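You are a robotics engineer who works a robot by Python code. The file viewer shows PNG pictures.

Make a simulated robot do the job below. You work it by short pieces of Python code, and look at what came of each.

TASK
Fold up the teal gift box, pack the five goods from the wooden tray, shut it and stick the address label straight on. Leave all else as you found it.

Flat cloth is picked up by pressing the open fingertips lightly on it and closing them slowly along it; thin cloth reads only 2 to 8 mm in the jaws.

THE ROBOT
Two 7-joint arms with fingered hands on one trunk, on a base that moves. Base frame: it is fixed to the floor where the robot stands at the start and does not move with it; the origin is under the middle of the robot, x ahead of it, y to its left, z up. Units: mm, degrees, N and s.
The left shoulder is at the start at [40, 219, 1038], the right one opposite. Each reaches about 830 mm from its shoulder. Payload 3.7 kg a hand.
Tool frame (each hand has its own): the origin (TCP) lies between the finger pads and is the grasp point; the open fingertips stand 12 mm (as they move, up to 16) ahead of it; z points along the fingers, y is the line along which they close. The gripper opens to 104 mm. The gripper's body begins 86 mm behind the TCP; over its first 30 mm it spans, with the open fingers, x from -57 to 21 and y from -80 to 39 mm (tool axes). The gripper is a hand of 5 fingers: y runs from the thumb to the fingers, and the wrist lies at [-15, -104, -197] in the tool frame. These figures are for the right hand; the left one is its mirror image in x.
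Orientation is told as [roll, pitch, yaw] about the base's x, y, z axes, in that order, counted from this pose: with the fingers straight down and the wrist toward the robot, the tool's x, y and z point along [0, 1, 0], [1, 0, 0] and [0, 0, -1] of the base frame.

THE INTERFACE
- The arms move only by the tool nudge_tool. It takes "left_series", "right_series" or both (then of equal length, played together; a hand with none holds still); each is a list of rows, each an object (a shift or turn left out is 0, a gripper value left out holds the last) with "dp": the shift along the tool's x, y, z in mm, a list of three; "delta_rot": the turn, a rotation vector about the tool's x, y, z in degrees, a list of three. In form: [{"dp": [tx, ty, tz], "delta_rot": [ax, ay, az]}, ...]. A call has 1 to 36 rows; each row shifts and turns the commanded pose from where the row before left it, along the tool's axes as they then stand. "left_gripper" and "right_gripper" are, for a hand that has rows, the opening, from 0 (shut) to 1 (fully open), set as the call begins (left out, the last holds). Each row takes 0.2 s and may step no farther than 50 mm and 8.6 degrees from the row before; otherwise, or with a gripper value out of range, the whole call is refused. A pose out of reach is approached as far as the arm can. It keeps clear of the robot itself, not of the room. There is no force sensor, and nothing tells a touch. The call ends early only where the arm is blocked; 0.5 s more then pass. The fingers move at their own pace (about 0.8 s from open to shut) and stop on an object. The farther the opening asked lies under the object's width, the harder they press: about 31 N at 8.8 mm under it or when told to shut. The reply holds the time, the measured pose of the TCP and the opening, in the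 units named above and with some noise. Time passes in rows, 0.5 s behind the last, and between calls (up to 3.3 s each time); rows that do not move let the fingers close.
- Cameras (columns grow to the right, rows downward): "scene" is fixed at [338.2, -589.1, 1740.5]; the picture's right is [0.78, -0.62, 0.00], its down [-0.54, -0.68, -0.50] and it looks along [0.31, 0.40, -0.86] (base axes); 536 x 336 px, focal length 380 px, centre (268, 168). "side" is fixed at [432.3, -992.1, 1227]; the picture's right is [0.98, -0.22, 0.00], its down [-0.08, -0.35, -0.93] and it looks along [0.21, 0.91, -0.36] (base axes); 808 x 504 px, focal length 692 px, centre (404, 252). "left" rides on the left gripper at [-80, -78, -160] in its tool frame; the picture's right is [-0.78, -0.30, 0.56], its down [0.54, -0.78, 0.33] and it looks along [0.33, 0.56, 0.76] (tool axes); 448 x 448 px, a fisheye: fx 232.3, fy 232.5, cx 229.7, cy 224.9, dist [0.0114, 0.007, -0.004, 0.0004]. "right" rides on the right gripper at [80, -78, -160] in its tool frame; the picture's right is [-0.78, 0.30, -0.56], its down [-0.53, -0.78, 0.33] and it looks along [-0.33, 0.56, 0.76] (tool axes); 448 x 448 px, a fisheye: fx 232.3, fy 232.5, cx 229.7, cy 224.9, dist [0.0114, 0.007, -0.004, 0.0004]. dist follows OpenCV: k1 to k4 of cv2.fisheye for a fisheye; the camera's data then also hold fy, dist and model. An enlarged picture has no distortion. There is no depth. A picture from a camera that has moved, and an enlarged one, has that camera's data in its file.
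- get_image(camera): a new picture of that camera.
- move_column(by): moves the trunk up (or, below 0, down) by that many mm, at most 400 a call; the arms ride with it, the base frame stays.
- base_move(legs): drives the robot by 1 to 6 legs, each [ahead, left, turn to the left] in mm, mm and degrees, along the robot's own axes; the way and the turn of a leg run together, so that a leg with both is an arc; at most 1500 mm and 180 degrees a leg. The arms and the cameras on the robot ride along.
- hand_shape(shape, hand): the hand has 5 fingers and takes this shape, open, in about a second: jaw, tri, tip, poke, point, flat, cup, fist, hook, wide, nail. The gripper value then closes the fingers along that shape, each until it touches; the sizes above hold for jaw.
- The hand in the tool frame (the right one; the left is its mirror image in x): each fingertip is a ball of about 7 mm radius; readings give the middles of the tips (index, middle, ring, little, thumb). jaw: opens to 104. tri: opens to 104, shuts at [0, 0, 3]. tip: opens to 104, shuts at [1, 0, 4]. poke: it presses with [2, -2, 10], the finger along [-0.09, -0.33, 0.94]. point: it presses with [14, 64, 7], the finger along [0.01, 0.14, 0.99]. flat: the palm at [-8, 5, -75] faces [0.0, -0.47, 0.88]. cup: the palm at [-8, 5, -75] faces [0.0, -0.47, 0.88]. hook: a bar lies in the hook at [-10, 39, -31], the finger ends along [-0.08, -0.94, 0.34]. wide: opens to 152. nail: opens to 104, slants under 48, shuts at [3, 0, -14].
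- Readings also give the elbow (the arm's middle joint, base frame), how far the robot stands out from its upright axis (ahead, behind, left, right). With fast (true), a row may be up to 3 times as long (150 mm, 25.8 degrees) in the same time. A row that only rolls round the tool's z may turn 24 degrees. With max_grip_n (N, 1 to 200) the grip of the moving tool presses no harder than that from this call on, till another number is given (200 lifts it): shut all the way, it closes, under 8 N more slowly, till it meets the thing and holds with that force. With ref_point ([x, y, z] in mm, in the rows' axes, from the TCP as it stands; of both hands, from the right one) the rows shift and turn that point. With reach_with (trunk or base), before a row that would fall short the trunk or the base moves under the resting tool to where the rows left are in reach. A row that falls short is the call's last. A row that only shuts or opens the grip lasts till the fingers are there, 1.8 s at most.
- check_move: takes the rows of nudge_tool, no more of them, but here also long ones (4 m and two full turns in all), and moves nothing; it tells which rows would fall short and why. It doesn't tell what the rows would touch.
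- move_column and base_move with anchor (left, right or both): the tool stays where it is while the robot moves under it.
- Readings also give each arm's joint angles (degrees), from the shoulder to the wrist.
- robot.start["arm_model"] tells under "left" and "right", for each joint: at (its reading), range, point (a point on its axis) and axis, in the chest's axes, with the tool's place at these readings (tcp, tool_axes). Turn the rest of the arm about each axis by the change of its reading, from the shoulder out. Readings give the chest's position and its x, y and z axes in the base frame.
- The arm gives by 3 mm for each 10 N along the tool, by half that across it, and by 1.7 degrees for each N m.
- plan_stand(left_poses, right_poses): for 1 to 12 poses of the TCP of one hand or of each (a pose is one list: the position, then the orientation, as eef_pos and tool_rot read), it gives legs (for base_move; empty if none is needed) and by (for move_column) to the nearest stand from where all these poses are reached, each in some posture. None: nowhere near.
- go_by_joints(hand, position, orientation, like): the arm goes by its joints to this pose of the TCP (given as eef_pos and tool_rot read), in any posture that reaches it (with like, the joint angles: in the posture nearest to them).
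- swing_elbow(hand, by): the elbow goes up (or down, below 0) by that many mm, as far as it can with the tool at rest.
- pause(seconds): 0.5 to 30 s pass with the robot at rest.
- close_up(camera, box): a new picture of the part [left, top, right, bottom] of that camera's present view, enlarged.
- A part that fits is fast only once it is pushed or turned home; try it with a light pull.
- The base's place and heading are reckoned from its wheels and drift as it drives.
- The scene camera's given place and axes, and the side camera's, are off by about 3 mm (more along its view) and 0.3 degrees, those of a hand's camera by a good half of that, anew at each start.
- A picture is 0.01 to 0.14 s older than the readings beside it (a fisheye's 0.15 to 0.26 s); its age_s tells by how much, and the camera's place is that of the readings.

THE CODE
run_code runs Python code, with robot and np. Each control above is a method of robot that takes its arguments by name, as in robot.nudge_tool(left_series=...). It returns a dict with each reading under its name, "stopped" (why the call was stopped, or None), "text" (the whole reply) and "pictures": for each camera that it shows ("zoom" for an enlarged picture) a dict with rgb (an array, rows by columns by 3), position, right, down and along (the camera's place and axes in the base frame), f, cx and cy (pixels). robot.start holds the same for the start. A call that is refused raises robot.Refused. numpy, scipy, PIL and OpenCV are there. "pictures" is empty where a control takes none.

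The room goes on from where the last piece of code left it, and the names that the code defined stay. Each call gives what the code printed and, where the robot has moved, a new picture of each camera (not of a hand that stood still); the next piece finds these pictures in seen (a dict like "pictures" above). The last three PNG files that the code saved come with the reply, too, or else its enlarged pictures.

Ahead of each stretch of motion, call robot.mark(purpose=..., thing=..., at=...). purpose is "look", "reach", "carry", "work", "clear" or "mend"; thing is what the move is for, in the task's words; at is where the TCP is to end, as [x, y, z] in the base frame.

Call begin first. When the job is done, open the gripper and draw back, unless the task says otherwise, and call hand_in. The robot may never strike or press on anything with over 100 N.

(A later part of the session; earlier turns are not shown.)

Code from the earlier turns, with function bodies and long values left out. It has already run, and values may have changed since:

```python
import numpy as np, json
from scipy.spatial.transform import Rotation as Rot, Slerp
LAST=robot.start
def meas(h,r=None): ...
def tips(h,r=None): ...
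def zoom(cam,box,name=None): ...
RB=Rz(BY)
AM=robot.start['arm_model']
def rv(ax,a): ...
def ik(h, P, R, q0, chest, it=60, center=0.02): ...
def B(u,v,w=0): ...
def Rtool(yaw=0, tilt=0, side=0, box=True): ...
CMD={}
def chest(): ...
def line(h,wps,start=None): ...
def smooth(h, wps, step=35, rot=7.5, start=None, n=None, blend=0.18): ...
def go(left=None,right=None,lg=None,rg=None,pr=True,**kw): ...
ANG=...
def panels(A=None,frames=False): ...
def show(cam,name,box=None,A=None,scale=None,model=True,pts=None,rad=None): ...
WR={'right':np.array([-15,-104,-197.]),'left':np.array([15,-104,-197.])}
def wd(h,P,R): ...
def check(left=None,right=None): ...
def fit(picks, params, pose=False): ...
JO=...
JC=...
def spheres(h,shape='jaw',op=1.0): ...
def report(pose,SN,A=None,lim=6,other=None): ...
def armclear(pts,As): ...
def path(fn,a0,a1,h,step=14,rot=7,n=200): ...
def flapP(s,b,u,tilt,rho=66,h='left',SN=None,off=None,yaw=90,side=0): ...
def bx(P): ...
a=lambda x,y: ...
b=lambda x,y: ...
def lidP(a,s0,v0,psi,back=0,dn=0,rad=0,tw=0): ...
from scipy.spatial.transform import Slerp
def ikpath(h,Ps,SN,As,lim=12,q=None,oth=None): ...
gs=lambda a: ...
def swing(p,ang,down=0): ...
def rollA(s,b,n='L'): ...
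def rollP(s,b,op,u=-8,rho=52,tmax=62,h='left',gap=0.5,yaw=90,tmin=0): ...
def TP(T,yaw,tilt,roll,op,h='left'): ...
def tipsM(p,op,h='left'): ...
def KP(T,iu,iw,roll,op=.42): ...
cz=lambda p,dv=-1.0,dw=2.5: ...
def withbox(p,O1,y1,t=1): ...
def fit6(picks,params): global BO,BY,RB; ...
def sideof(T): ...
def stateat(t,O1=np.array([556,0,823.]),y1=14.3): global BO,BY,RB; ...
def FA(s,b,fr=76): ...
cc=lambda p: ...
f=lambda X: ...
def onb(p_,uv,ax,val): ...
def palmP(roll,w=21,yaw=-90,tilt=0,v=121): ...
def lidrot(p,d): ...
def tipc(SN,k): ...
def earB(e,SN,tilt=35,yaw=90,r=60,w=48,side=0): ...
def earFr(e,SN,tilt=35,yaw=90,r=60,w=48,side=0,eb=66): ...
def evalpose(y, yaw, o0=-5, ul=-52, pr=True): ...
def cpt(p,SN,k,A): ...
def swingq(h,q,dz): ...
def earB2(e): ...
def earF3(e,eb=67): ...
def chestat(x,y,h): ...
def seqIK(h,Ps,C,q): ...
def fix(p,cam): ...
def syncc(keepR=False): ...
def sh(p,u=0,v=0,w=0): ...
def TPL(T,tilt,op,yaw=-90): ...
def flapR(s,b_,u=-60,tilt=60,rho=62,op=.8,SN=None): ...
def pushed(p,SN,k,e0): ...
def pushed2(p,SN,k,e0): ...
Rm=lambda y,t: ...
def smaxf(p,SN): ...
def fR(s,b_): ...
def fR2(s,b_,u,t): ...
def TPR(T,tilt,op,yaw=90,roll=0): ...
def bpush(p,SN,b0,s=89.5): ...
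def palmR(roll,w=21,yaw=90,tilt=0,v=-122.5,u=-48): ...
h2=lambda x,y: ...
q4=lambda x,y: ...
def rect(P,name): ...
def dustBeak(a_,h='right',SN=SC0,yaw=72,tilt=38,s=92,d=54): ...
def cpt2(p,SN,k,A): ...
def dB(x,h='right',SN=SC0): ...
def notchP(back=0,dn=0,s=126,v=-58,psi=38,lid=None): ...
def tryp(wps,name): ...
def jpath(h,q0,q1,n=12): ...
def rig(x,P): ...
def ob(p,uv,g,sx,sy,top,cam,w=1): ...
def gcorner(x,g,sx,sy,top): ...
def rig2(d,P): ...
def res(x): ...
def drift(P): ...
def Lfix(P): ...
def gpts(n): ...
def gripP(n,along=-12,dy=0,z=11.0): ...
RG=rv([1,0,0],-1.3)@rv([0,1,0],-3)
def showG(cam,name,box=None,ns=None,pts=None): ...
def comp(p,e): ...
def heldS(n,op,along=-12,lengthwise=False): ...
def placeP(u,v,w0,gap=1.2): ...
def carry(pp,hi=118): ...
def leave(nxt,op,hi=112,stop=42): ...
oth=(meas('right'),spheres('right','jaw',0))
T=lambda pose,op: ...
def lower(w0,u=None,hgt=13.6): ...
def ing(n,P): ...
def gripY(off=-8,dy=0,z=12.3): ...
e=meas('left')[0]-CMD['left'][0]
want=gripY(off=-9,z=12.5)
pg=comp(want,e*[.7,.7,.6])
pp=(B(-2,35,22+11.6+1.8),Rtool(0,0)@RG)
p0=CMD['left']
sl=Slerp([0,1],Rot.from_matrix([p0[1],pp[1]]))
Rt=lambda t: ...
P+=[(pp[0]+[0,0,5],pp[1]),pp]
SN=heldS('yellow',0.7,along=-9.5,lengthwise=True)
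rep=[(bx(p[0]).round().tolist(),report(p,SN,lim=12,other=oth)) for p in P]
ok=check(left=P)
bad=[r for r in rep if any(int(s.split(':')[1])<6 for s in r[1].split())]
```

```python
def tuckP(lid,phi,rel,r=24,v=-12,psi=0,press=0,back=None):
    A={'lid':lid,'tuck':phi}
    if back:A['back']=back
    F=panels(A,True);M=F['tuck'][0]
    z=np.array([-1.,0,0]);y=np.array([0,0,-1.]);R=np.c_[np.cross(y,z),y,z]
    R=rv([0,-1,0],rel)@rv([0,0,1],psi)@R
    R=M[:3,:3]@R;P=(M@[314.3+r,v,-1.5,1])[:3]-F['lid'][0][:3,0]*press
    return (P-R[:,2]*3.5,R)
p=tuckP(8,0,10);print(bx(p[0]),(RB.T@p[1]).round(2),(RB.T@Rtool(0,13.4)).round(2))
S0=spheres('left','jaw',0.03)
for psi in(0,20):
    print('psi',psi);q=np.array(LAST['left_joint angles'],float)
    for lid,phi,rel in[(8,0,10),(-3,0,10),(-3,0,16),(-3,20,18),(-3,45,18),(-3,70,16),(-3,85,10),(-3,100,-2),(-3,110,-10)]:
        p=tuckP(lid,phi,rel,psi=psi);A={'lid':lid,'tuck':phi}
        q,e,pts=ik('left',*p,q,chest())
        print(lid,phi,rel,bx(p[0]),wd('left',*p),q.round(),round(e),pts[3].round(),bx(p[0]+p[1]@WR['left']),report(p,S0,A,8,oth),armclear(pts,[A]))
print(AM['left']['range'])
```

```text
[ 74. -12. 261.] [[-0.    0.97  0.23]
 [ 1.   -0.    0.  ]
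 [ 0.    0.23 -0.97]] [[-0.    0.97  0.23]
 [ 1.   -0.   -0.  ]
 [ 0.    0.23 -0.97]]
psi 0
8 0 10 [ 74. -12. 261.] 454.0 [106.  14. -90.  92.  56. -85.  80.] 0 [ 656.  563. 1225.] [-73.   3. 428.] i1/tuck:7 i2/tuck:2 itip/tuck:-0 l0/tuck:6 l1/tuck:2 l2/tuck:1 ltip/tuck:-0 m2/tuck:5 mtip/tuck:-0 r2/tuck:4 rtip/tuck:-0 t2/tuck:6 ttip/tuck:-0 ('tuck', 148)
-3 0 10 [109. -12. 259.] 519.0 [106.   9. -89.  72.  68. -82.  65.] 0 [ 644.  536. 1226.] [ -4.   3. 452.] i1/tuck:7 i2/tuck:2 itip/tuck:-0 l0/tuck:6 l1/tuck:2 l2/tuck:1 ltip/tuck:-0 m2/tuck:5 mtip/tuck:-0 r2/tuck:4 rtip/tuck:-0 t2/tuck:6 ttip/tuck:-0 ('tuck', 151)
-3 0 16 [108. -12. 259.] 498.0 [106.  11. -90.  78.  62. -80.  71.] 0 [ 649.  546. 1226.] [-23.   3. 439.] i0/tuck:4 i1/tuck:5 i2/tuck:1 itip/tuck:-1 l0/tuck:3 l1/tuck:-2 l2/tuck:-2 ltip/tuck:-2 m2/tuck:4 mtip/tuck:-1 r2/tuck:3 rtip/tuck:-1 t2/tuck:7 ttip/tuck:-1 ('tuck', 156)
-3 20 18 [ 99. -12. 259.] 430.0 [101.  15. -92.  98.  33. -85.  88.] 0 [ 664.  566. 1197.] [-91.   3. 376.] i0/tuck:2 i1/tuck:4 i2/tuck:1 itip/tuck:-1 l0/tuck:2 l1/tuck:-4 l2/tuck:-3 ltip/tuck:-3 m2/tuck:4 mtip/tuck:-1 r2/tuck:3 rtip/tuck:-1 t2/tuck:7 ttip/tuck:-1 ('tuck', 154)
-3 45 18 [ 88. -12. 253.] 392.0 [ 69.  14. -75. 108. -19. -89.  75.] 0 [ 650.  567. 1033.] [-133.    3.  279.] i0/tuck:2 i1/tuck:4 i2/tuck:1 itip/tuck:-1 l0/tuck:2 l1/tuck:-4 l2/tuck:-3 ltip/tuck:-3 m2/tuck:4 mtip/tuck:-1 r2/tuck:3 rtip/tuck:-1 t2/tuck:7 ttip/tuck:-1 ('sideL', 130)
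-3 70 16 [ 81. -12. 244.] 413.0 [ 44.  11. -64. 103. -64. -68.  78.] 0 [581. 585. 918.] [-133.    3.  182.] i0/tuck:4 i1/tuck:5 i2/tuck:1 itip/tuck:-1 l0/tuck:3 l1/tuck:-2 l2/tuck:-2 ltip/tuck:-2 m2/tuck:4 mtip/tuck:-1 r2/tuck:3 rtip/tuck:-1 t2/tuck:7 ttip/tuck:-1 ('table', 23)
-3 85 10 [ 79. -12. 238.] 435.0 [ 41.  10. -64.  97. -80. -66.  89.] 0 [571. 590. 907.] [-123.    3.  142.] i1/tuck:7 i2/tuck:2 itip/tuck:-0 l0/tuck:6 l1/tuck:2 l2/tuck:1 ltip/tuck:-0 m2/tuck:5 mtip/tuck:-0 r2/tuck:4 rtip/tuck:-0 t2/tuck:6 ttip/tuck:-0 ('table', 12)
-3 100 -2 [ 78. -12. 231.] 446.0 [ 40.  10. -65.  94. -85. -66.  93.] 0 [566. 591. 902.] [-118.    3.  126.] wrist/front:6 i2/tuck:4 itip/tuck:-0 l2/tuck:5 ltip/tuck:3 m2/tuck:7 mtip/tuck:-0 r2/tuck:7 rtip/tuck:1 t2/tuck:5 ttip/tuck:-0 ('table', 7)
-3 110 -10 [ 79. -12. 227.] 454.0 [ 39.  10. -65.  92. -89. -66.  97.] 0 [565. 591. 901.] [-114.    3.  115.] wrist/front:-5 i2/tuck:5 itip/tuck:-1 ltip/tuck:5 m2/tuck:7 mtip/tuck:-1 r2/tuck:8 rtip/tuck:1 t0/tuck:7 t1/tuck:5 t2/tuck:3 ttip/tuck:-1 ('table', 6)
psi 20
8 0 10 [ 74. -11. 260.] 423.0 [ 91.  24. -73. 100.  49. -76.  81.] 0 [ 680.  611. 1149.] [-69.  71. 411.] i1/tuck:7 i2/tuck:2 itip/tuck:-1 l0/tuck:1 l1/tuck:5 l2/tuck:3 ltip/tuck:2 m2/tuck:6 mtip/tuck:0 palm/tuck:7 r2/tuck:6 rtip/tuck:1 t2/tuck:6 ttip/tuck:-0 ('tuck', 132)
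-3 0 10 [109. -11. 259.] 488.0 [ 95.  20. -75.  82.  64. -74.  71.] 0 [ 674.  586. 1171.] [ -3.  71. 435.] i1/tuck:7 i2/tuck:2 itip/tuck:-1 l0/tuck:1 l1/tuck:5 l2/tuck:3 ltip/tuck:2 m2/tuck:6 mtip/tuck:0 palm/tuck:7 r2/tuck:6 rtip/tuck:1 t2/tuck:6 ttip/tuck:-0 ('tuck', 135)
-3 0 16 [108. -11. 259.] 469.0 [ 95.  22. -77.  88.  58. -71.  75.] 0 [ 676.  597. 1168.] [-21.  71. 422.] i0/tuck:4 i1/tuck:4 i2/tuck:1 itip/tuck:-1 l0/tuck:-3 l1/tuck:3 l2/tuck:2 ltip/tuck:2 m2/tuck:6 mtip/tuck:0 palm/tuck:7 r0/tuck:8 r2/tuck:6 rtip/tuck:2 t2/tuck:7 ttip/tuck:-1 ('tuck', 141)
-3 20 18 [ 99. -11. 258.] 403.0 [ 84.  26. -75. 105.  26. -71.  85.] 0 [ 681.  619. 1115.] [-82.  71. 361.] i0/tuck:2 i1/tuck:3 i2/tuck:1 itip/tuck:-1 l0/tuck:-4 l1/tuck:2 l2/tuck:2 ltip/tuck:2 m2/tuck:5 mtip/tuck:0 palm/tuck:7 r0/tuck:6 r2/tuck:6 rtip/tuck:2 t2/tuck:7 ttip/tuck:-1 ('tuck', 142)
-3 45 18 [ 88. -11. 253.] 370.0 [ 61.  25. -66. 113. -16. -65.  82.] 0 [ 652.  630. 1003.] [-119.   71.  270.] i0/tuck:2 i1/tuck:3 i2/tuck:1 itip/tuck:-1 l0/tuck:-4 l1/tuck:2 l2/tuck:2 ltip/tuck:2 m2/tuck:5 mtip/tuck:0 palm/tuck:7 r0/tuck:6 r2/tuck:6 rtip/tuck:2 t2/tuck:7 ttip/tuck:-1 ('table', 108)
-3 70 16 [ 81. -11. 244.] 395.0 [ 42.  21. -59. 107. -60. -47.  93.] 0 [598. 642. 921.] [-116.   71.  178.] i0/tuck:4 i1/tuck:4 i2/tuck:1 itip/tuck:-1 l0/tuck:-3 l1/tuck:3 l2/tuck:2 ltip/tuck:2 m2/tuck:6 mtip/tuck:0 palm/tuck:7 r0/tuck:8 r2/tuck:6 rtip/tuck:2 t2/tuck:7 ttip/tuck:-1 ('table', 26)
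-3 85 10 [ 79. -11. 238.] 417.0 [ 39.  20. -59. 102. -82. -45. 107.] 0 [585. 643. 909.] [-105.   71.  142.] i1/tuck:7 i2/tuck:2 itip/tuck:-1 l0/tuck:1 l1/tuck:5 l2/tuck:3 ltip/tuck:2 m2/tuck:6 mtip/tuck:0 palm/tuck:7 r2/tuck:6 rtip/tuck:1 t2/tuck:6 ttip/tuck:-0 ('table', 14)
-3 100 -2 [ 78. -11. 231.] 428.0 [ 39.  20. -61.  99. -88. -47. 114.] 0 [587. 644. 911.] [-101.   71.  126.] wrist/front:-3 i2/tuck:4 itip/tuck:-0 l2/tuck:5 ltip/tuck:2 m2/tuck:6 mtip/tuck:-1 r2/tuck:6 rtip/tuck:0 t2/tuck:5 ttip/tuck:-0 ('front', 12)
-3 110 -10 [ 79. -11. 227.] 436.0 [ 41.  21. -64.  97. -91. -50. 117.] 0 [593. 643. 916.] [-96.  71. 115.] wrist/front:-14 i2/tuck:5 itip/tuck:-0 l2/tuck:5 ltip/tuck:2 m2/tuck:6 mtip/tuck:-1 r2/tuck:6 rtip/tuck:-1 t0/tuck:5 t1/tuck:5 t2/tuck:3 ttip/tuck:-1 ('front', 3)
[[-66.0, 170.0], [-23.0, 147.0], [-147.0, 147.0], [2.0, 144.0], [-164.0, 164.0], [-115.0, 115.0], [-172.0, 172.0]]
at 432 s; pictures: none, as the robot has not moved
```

```python
p0=CMD['left'];pin=tuckP(8,0,6,psi=4)
sl=Slerp([0,1],Rot.from_matrix([p0[1],pin[1]]));Rt=lambda t:sl(t).as_matrix()
s0=(p0[0]-[0,0,2.2],p0[1])
PA=[s0]+line('left',[(s0[0]+[0,0,10],s0[1],10)],start=s0)
PA+=smooth('left',[(B(-4,33,85),Rt(0)),(B(-8,20,180),Rt(.4)),(B(-4,0,290),Rt(.9)),(B(28,-10,326),Rt(1)),(B(58,-12,318),Rt(1)),(pin[0]-pin[1][:,2]*20,Rt(1)),pin],step=36,start=PA[-1])
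S82=spheres('left','jaw',.82)
for p in PA:print(bx(p[0]),wd('left',*p),report(p,S82,None,12,oth))
KT=np.array([[8,0,6,0],[-3,0,10,2.5],[-4,10,17,3],[-6,35,14,2.5],[-8,65,5,2],[-10,100,-8,1.5]],float)
def tk(t):
    k=[np.interp(t,np.arange(len(KT)),KT[:,j]) for j in range(4)];return tuckP(k[0],k[1],k[2],psi=4,press=k[3]),{'lid':k[0],'tuck':k[1]}
q=ikpath('left',PA[-3:],S82,None,q=LAST['left_joint angles'])
ts=np.arange(0,5.01,.5)
q=ikpath('left',[tk(t)[0] for t in ts],S0,[tk(t)[1] for t in ts],lim=-1,q=q)
PT=path(lambda t:tk(t)[0],0,5,'left',step=10,rot=5)
print(len(PT));check(left=PA+PT)
```

```text
[-2. 35. 33.] 390.0 
[-2. 35. 43.] 388.0 
[-4. 33. 79.] 381.0 
[ -6.  30. 114.] 375.0 
[ -7.  25. 149.] 373.0 
[ -8.  19. 184.] 375.0 
[ -8.  14. 220.] 380.0 
[ -7.   8. 256.] 389.0 
[ -4.   0. 289.] 402.0 m2/tuck:10
[ 15.  -7. 320.] 432.0 itip/tuck:10 mtip/tuck:8 rtip/tuck:11
[ 49. -12. 322.] 460.0 
[ 67. -11. 297.] 464.0 
[ 74. -12. 261.] 460.0 
0 [ 49. -12. 322.] 460 [115  16 -88  90  70 -84  78] 0 [ 644  580 1271]  ('table', 200)
1 [ 67. -11. 297.] 464 [112  16 -90  89  67 -81  78] 0 [ 649  576 1257]  ('tuck', 174)
2 [ 74. -12. 261.] 460 [108  16 -91  90  63 -80  80] 0 [ 656  573 1234]  ('tuck', 146)
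0 [ 74. -12. 261.] 460 [107  16 -90  90  62 -80  80] 0 [ 657  573 1232]  ('tuck', 145)
1 [ 91. -12. 260.] 486 [106  14 -89  82  66 -79  74] 0 [ 655  562 1227]  ('tuck', 147)
2 [108. -12. 257.] 511 [105  12 -88  74  69 -79  67] 0 [ 651  548 1222]  ('tuck', 148)
3 [107. -12. 257.] 484 [104  14 -89  83  59 -78  75] 0 [ 658  561 1217] ltip/tuck:-1 ('tuck', 151)
4 [106. -12. 256.] 459 [103  16 -89  90  49 -78  81] 0 [ 663  570 1207] itip/tuck:-1 l0/tuck:-3 l1/tuck:-3 l2/tuck:-2 ltip/tuck:-2 ('tuck', 154)
5 [104. -12. 255.] 431 [ 98  18 -88  98  33 -81  87] 0 [ 669  576 1183] itip/tuck:-2 l0/tuck:-2 l1/tuck:-2 l2/tuck:-2 ltip/tuck:-2 mtip/tuck:-1 rtip/tuck:-1 ('tuck', 151)
6 [101. -12. 253.] 409 [ 88  18 -83 104  15 -86  85] 0 [ 673  577 1130] itip/tuck:-2 l0/tuck:-1 l1/tuck:-1 l2/tuck:-2 ltip/tuck:-2 mtip/tuck:-2 rtip/tuck:-2 ('tuck', 147)
7 [ 98. -12. 249.] 396 [ 72  17 -73 107  -7 -86  76] 0 [ 659  575 1051] itip/tuck:-2 ltip/tuck:-2 mtip/tuck:-2 rtip/tuck:-2 ('tuck', 145)
8 [ 97. -12. 244.] 394 [ 55  13 -62 108 -29 -77  67] 0 [619 575 967] itip/tuck:-2 mtip/tuck:-2 rtip/tuck:-1 ('table', 72)
9 [ 96. -12. 238.] 402 [ 46  11 -59 106 -47 -67  70] 0 [591 585 927] itip/tuck:-2 mtip/tuck:-2 rtip/tuck:-1 ('table', 32)
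10 [ 97. -12. 230.] 422 [ 42  12 -61 100 -64 -61  82] 0 [577 594 911] itip/tuck:-2 mtip/tuck:-2 ('table', 16)
19
check 32 rows: ok
at 432 s; pictures: scene, side
```

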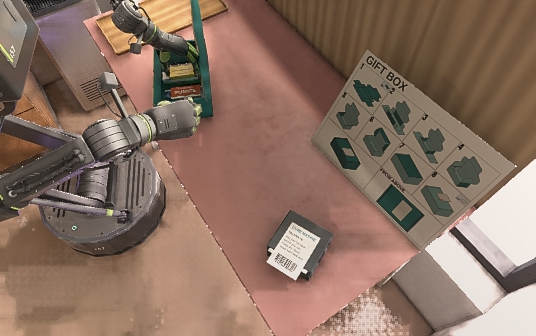

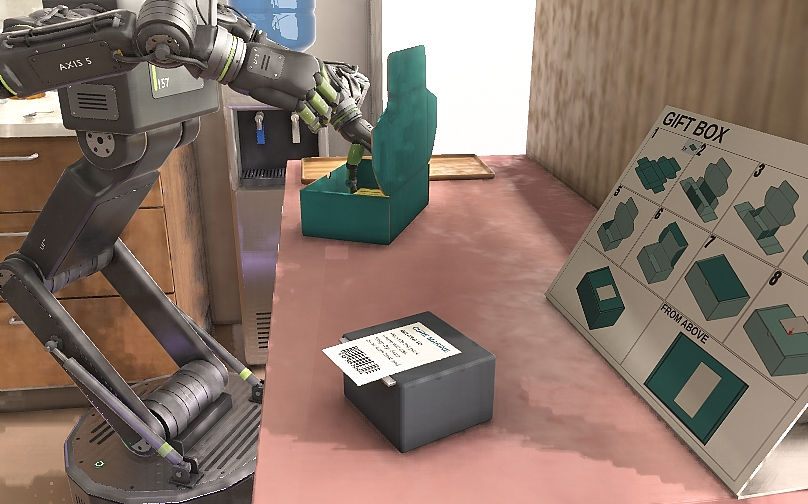

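```python
PA=[s0]+line('left',[(s0[0]+[0,0,10],s0[1],10)],start=s0)
PA+=smooth('left',[(B(-4,33,85),Rt(0)),(B(-9,20,180),Rt(.4)),(B(-12,0,295),Rt(.9)),(B(20,-10,334),Rt(1)),(B(56,-12,326),Rt(1)),(pin[0]-pin[1][:,2]*20,Rt(1)),pin],step=34,start=PA[-1])
print([report(p,S82,None,14,oth) for p in PA])
robot.mark(purpose='reach',thing='tuck flap of the gift box lid',at=[float(x) for x in pin[0]])
go(left=PA,lg=0.82)
p1=show('side','a.png',[300,20,480,132],pts=tips('left'))
p2=show('scene','b.png',[140,0,260,110],pts=tips('left'))
```

```text
['', '', '', '', '', '', '', '', '', '', '', '', '', '', '']
t 435.8 stopped None base [220.9, 495.9, -30.6] chest z 1137.7
left box [ 73.3 -11.2 260.6] w 85.1 q [ 98.  16. -78.  91.  54. -89.  74.] elbow [ 667.  568. 1189.] err [-0.9  0.6 -0.1] 0.2
   tips [[123.6, -17.1, 265.1], [123.0, 0.8, 263.9], [123.3, 17.3, 266.7], [120.2, 32.2, 280.4], [23.0, -11.1, 249.6]]
right box [  35.6 -283.8  253.9] w 0.0 q [ 76.  75. -65.  96. 117. -44.  28.] elbow [  73.  -24. 1123.] err [ 0.5 -1.5 -1. ] 0.0
   tips [[35.9, -278.7, 258.9], [41.0, -286.6, 243.7], [39.7, -301.1, 231.4], [41.2, -320.4, 227.9], [45.3, -286.3, 256.1]]
at 436 s; pictures: scene, left, side, a.png, b.png
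```

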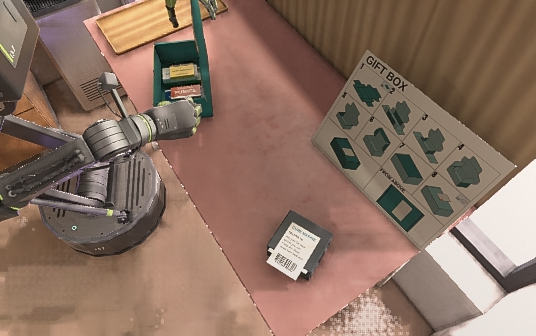

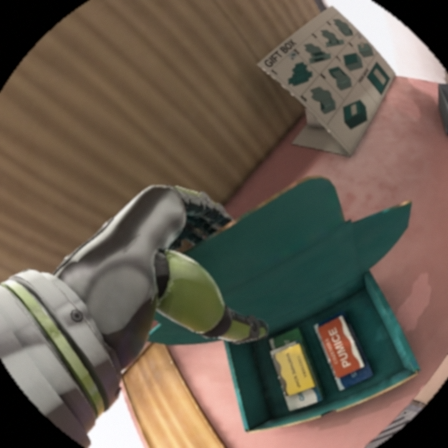

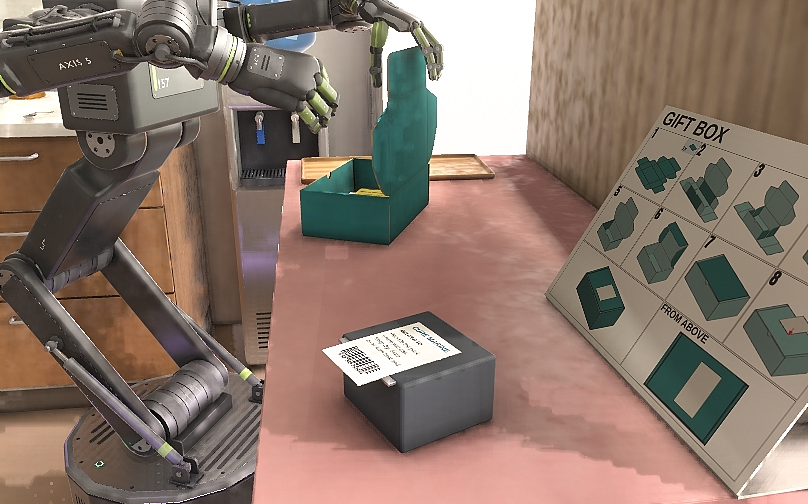

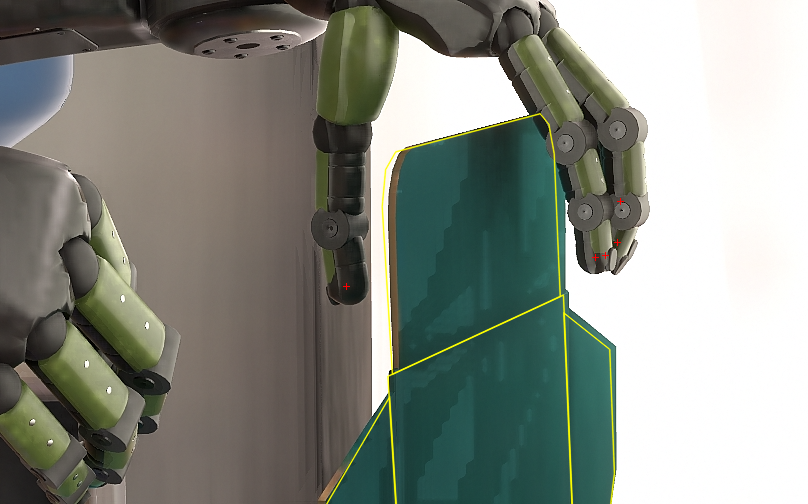

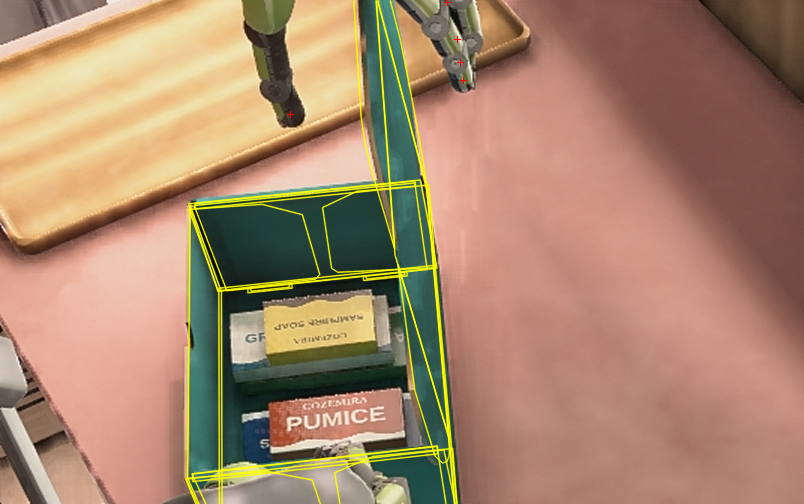

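```python
robot.mark(purpose='work',thing='fold the tuck flap of the gift box lid',at=[float(x) for x in tk(5)[0][0]])
go(left=[pin],lg=0,max_grip_n=28)
if LAST['left_width']<6:
    go(left=path(lambda t:tk(t)[0],0,3,'left',step=10,rot=5))
p1=show('side','a.png',[300,20,480,132],A=tk(3)[1],pts=tips('left'))
p2=show('side','b.png',[250,30,520,255],A=tk(3)[1],pts=tips('left'))
```

```text
t 439.5 stopped None base [220.9, 495.9, -30.6] chest z 1137.7
left box [ 73.1 -10.9 260.4] w 0.2 q [ 98.  16. -78.  91.  54. -89.  74.] elbow [ 667.  568. 1189.] err [-1.1  0.8 -0.3] 0.4
   tips [[76.3, -17.6, 256.8], [76.5, 0.6, 256.8], [76.6, 16.1, 259.1], [74.4, 31.4, 268.9], [64.3, -11.5, 257.2]]
right box [  35.5 -283.5  254.1] w 0.0 q [ 76.  75. -65.  96. 117. -44.  28.] elbow [  73.  -24. 1123.] err [ 0.4 -1.2 -0.8] 0.1
   tips [[35.8, -278.4, 259.1], [40.9, -286.3, 243.9], [39.7, -300.8, 231.6], [41.2, -320.1, 228.1], [45.2, -285.9, 256.3]]
t 442.1 stopped None base [220.9, 495.9, -30.6] chest z 1138.5
left box [100.4 -11.4 258. ] w 0.2 q [ 93.  19. -87. 104.  19. -85.  88.] elbow [ 674.  579. 1153.] err [-0.8  0.4  4.9] 0.7
   tips [[105.1, -17.6, 257.0], [106.2, 0.0, 256.0], [104.1, 15.7, 258.6], [98.2, 32.7, 267.9], [94.6, -10.7, 250.5]]
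right box [  35.  -283.4  254.3] w 0.0 q [ 76.  75. -65.  96. 117. -44.  28.] elbow [  74.  -20. 1123.] err [-0.1 -1.1 -0.6] 0.0
   tips [[35.3, -278.2, 259.3], [40.4, -286.2, 244.1], [39.1, -300.6, 231.8], [40.6, -319.9, 228.3], [44.7, -285.8, 256.5]]
at 442 s; pictures: scene, left, side, a.png, b.png
```

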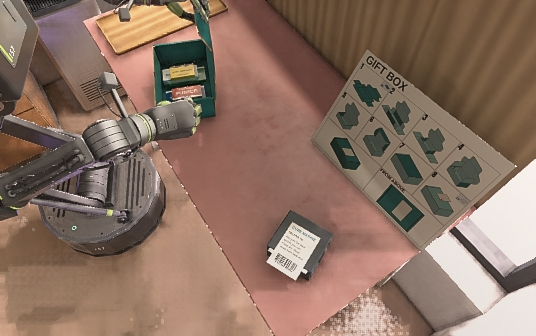

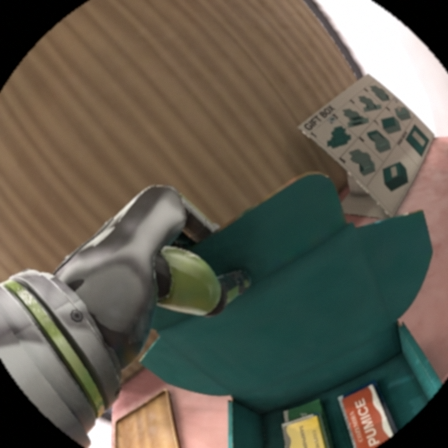

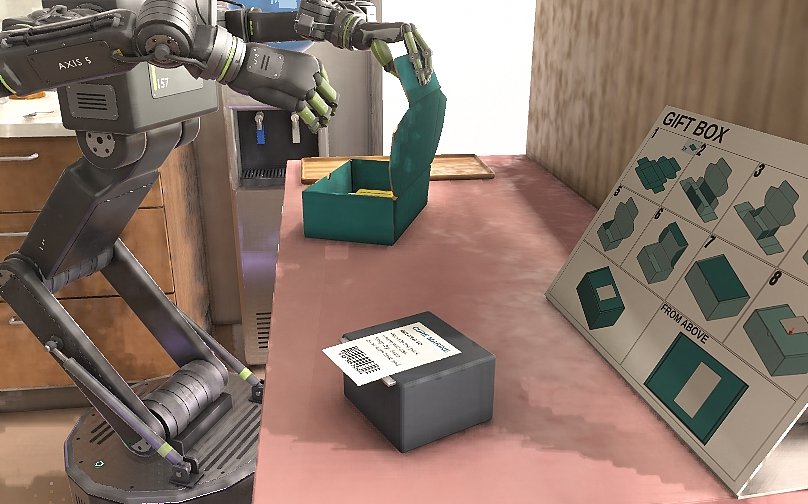

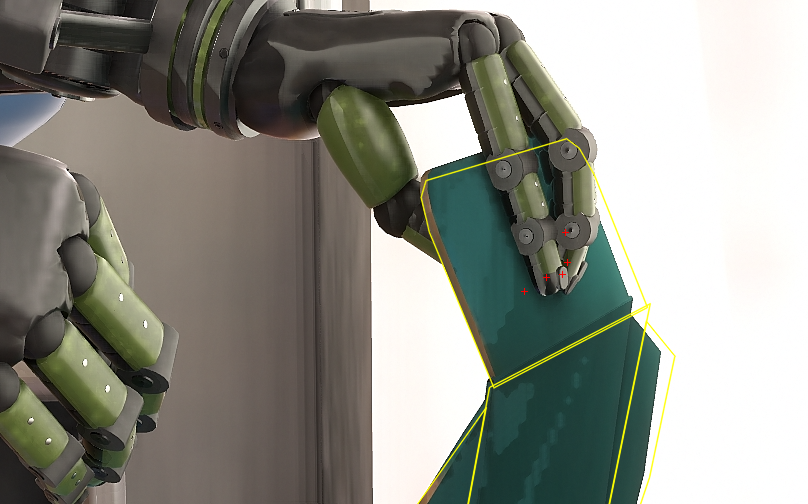

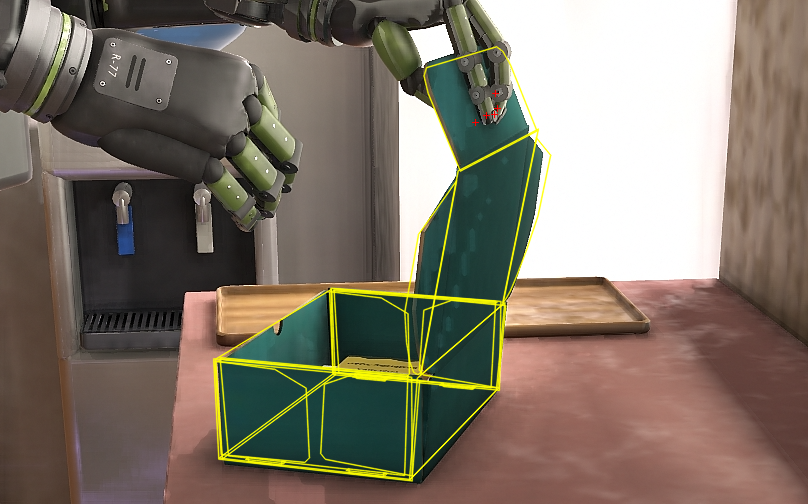

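```python
go(left=path(lambda t:tk(t)[0],3,5,'left',step=10,rot=5))
p1=show('side','a.png',[300,20,480,132],A=tk(5)[1],pts=tips('left'))
p2=show('side','b.png',[250,30,520,255],A=tk(5)[1],pts=tips('left'))
p3=show('scene','c.png',[130,10,260,130],A=tk(5)[1],pts=tips('left'))
```

```text
t 444.1 stopped None base [220.9, 495.9, -30.6] chest z 1138.5
left box [ 95.7 -11.2 236.4] w 0.2 q [  83.   16. -108.  101.  -36.  -94.  109.] elbow [ 664.  566. 1095.] err [-0.8  0.6  6.6] 0.9
   tips [[99.9, -17.7, 239.5], [101.2, -2.3, 238.6], [98.9, 15.9, 239.4], [85.6, 31.8, 241.7], [96.4, -11.5, 227.9]]
right box [  35.  -283.7  254.2] w 0.0 q [ 74.  75. -63.  96. 116. -44.  29.] elbow [  75.  -23. 1120.] err [-0.1 -1.4 -0.7] 0.0
   tips [[35.3, -278.5, 259.2], [40.4, -286.5, 244.0], [39.2, -300.9, 231.7], [40.6, -320.2, 228.2], [44.7, -286.1, 256.4]]
at 444 s; pictures: scene, left, side, a.png, b.png, c.png
```

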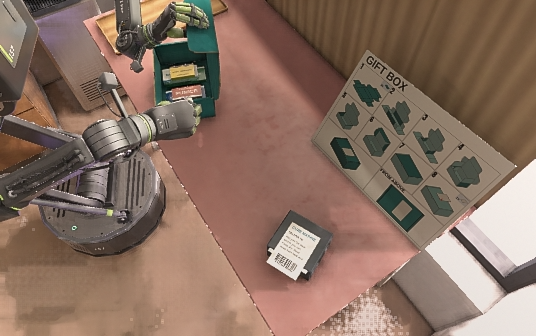

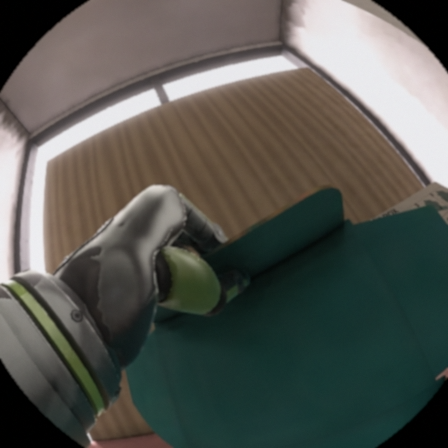

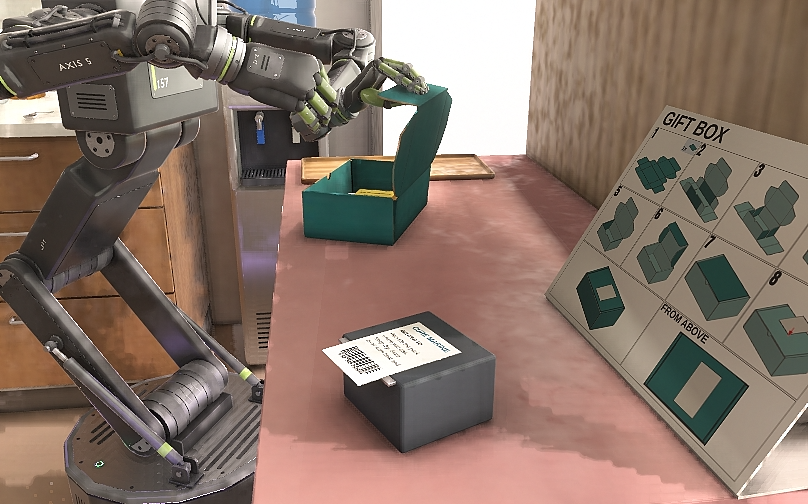

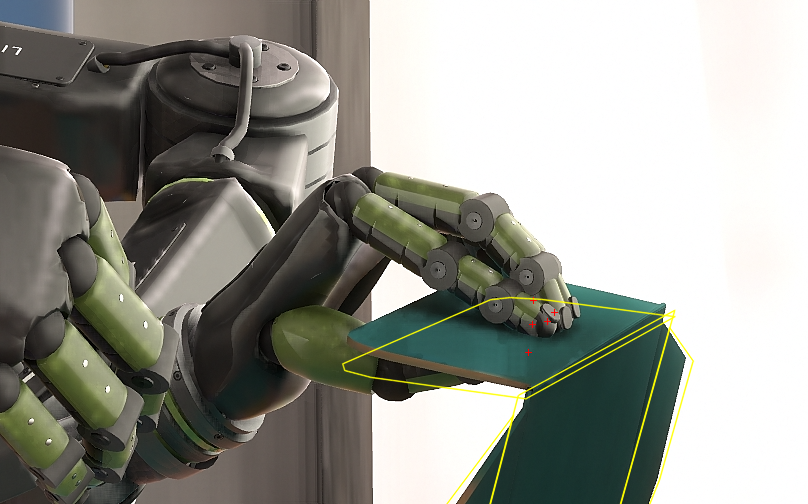

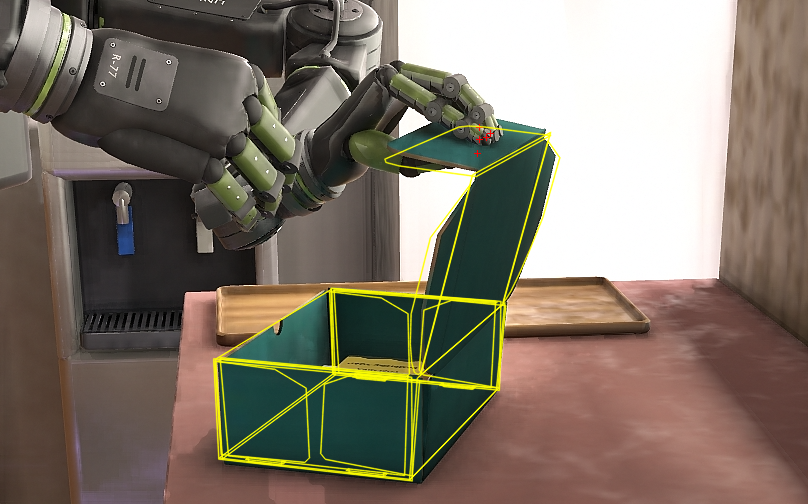

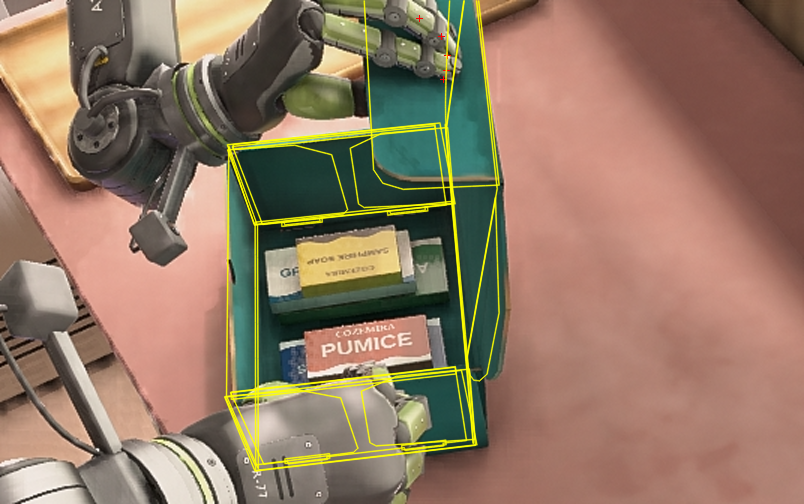

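```python
KT=np.array([[8,0,6,0],[-3,0,10,2.5],[-4,10,17,3],[-6,35,14,2.5],[-8,65,5,2],[-10,100,-8,1.5],[-13,108,-5,0],[-5,80,0,-2],[1,54,0,-1.5]],float)
for t in(5,6,7,8):
    p,A=tk(t);print(bx(p[0]),np.degrees(np.arccos(-p[1][2,2])).round(),report(p,S0,A,25,oth))
P=path(lambda t:tk(t)[0],5,6,'left',step=10,rot=4.5);P+=[P[-1]]+path(lambda t:tk(t)[0],6,8,'left',step=14,rot=7)
if check(left=P):
    go(left=P)
p1=show('side','a.png',[300,20,480,132],A=tk(8)[1],pts=tips('left'))
p2=show('side','b.png',[280,140,460,252],model=False)
p3=show('scene','c.png',[140,30,230,125],model=False)
```

```text
[ 97. -12. 230.] 77.0 i2/lid:22 itip/lid:15 m2/lid:21 mtip/lid:14 r2/lid:24 rtip/lid:17 t2/lid:21 ttip/lid:14 i0/tuck:23 i1/tuck:13 i2/tuck:3 itip/tuck:-2 l0/tuck:17 l1/tuck:11 l2/tuck:6 ltip/tuck:3 m1/tuck:20 m2/tuck:5 mtip/tuck:-2 r1/tuck:19 r2/tuck:6 rtip/tuck:-1 t0/tuck:10 t1/tuck:8 t2/tuck:5 ttip/tuck:1
[105. -12. 226.] 85.0 wrist/front:8 i2/lid:23 itip/lid:16 m2/lid:22 mtip/lid:15 r2/lid:25 rtip/lid:18 t2/lid:17 ttip/lid:11 i0/tuck:22 i1/tuck:13 i2/tuck:4 itip/tuck:-0 l0/tuck:16 l1/tuck:11 l2/tuck:6 ltip/tuck:3 m1/tuck:21 m2/tuck:7 mtip/tuck:-1 r1/tuck:19 r2/tuck:7 rtip/tuck:1 t0/tuck:10 t1/tuck:9 t2/tuck:4 ttip/tuck:-1
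[ 85. -12. 243.] 70.0 itip/lid:17 m2/lid:24 mtip/lid:16 rtip/lid:19 t2/lid:25 ttip/lid:16 i0/tuck:20 i1/tuck:13 i2/tuck:6 itip/tuck:2 l0/tuck:14 l1/tuck:11 l2/tuck:7 ltip/tuck:4 m1/tuck:22 m2/tuck:8 mtip/tuck:2 r1/tuck:20 r2/tuck:8 rtip/tuck:3 t0/tuck:12 t1/tuck:10 t2/tuck:3 ttip/tuck:-2
[ 74. -12. 252.] 51.0 itip/lid:18 m2/lid:24 mtip/lid:17 rtip/lid:20 ttip/lid:17 i0/tuck:19 i1/tuck:13 i2/tuck:5 itip/tuck:1 l0/tuck:13 l1/tuck:10 l2/tuck:6 ltip/tuck:4 m1/tuck:21 m2/tuck:8 mtip/tuck:1 r1/tuck:19 r2/tuck:8 rtip/tuck:2 t0/tuck:13 t1/tuck:10 t2/tuck:4 ttip/tuck:-2
check 8 rows: ok
t 446.3 stopped None base [220.9, 495.9, -30.6] chest z 1136.9
left box [ 74.2 -12.3 251.9] w 0.2 q [ 90.  19. -93. 113.   1. -92.  95.] elbow [ 673.  581. 1134.] err [ 0.2 -0.5 -0.4] 0.5
   tips [[78.4, -18.5, 251.8], [79.6, -2.1, 252.5], [77.5, 14.6, 253.2], [67.8, 30.1, 260.2], [70.8, -12.6, 244.1]]
right box [  35.3 -283.4  254.2] w 0.0 q [ 74.  75. -63.  96. 116. -44.  29.] elbow [  74.  -19. 1118.] err [ 0.2 -1.1 -0.7] 0.0
   tips [[35.6, -278.3, 259.2], [40.7, -286.2, 244.0], [39.5, -300.7, 231.7], [40.9, -320.0, 228.2], [45.0, -285.8, 256.4]]
at 446 s; pictures: scene, left, side, a.png, b.png, c.png
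```

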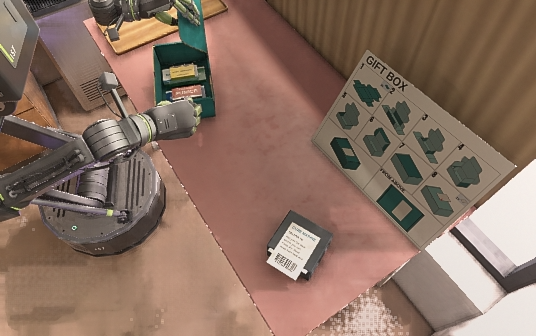

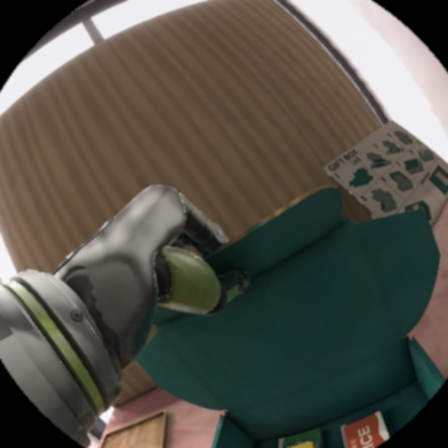

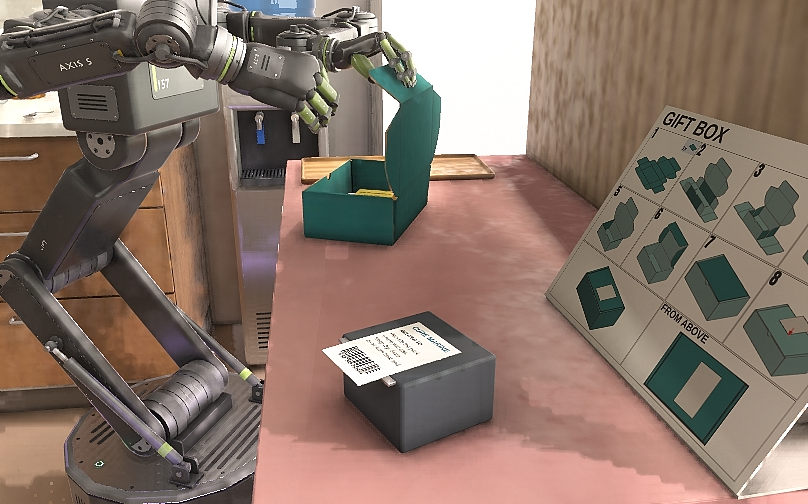

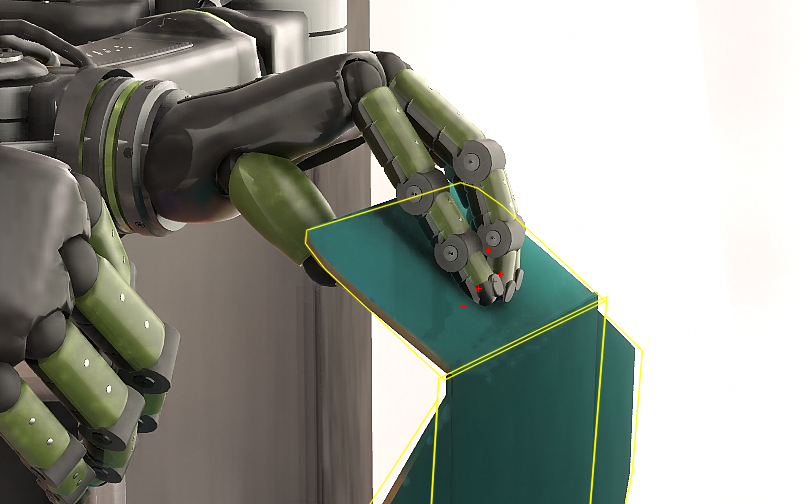

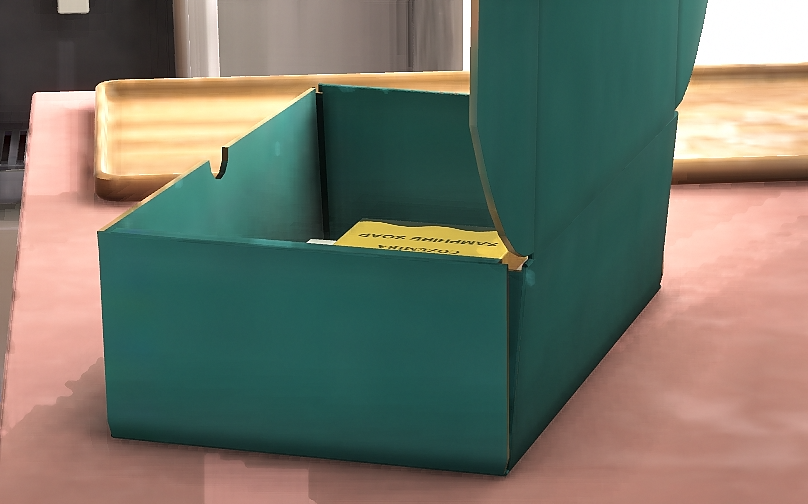

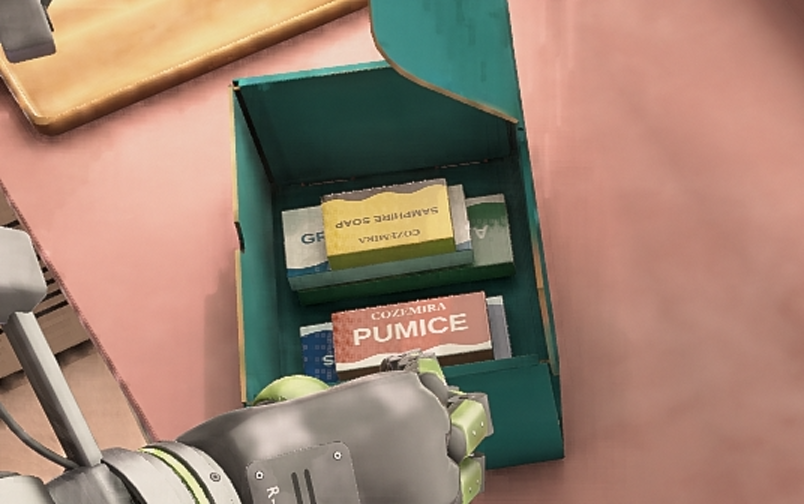

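```python
ANG.update(lid=1,tuck=54)
fit([(p2,(98,232),'sideR',(-80,-206.5,-3)),(p2,(110,437),'sideR',(-80,-124,-3)),(p2,(508,264),'sideR',(80,-206.5,-3)),(p2,(506,475),'sideR',(80,-124,-3)),
     (p3,a(232,81),'sideL',(-80,206.5,-3)),(p3,a(563,458),'sideR',(80,-124,-3)),(p3,a(549,362),'sideR',(80,-206.5,-3)),
     (p2,(678,112),'back',(160,122.3,-3)),(p2,(527,258),'back',(160,-122.3,-3)),
     (p1,(447,373),'lid',(314.3,-110,-3)),(p1,(598,293),'lid',(314.3,110,-3))],['back','lid'],pose=True)
show('side','a.png',[250,30,520,255],pts=tips('left'))
show('scene','b.png',[130,10,260,130],pts=tips('left'))
show('right','c.png',None);
```

```text
{'back': 85.8, 'lid': 3.3} [646.6 238.4 823. ] -26.95 res [1.  0.4 0.9 0.4 1.5 0.8 1.9 0.4 2.8 2.  2.4]
at 446 s; pictures: a.png, b.png, c.png
```

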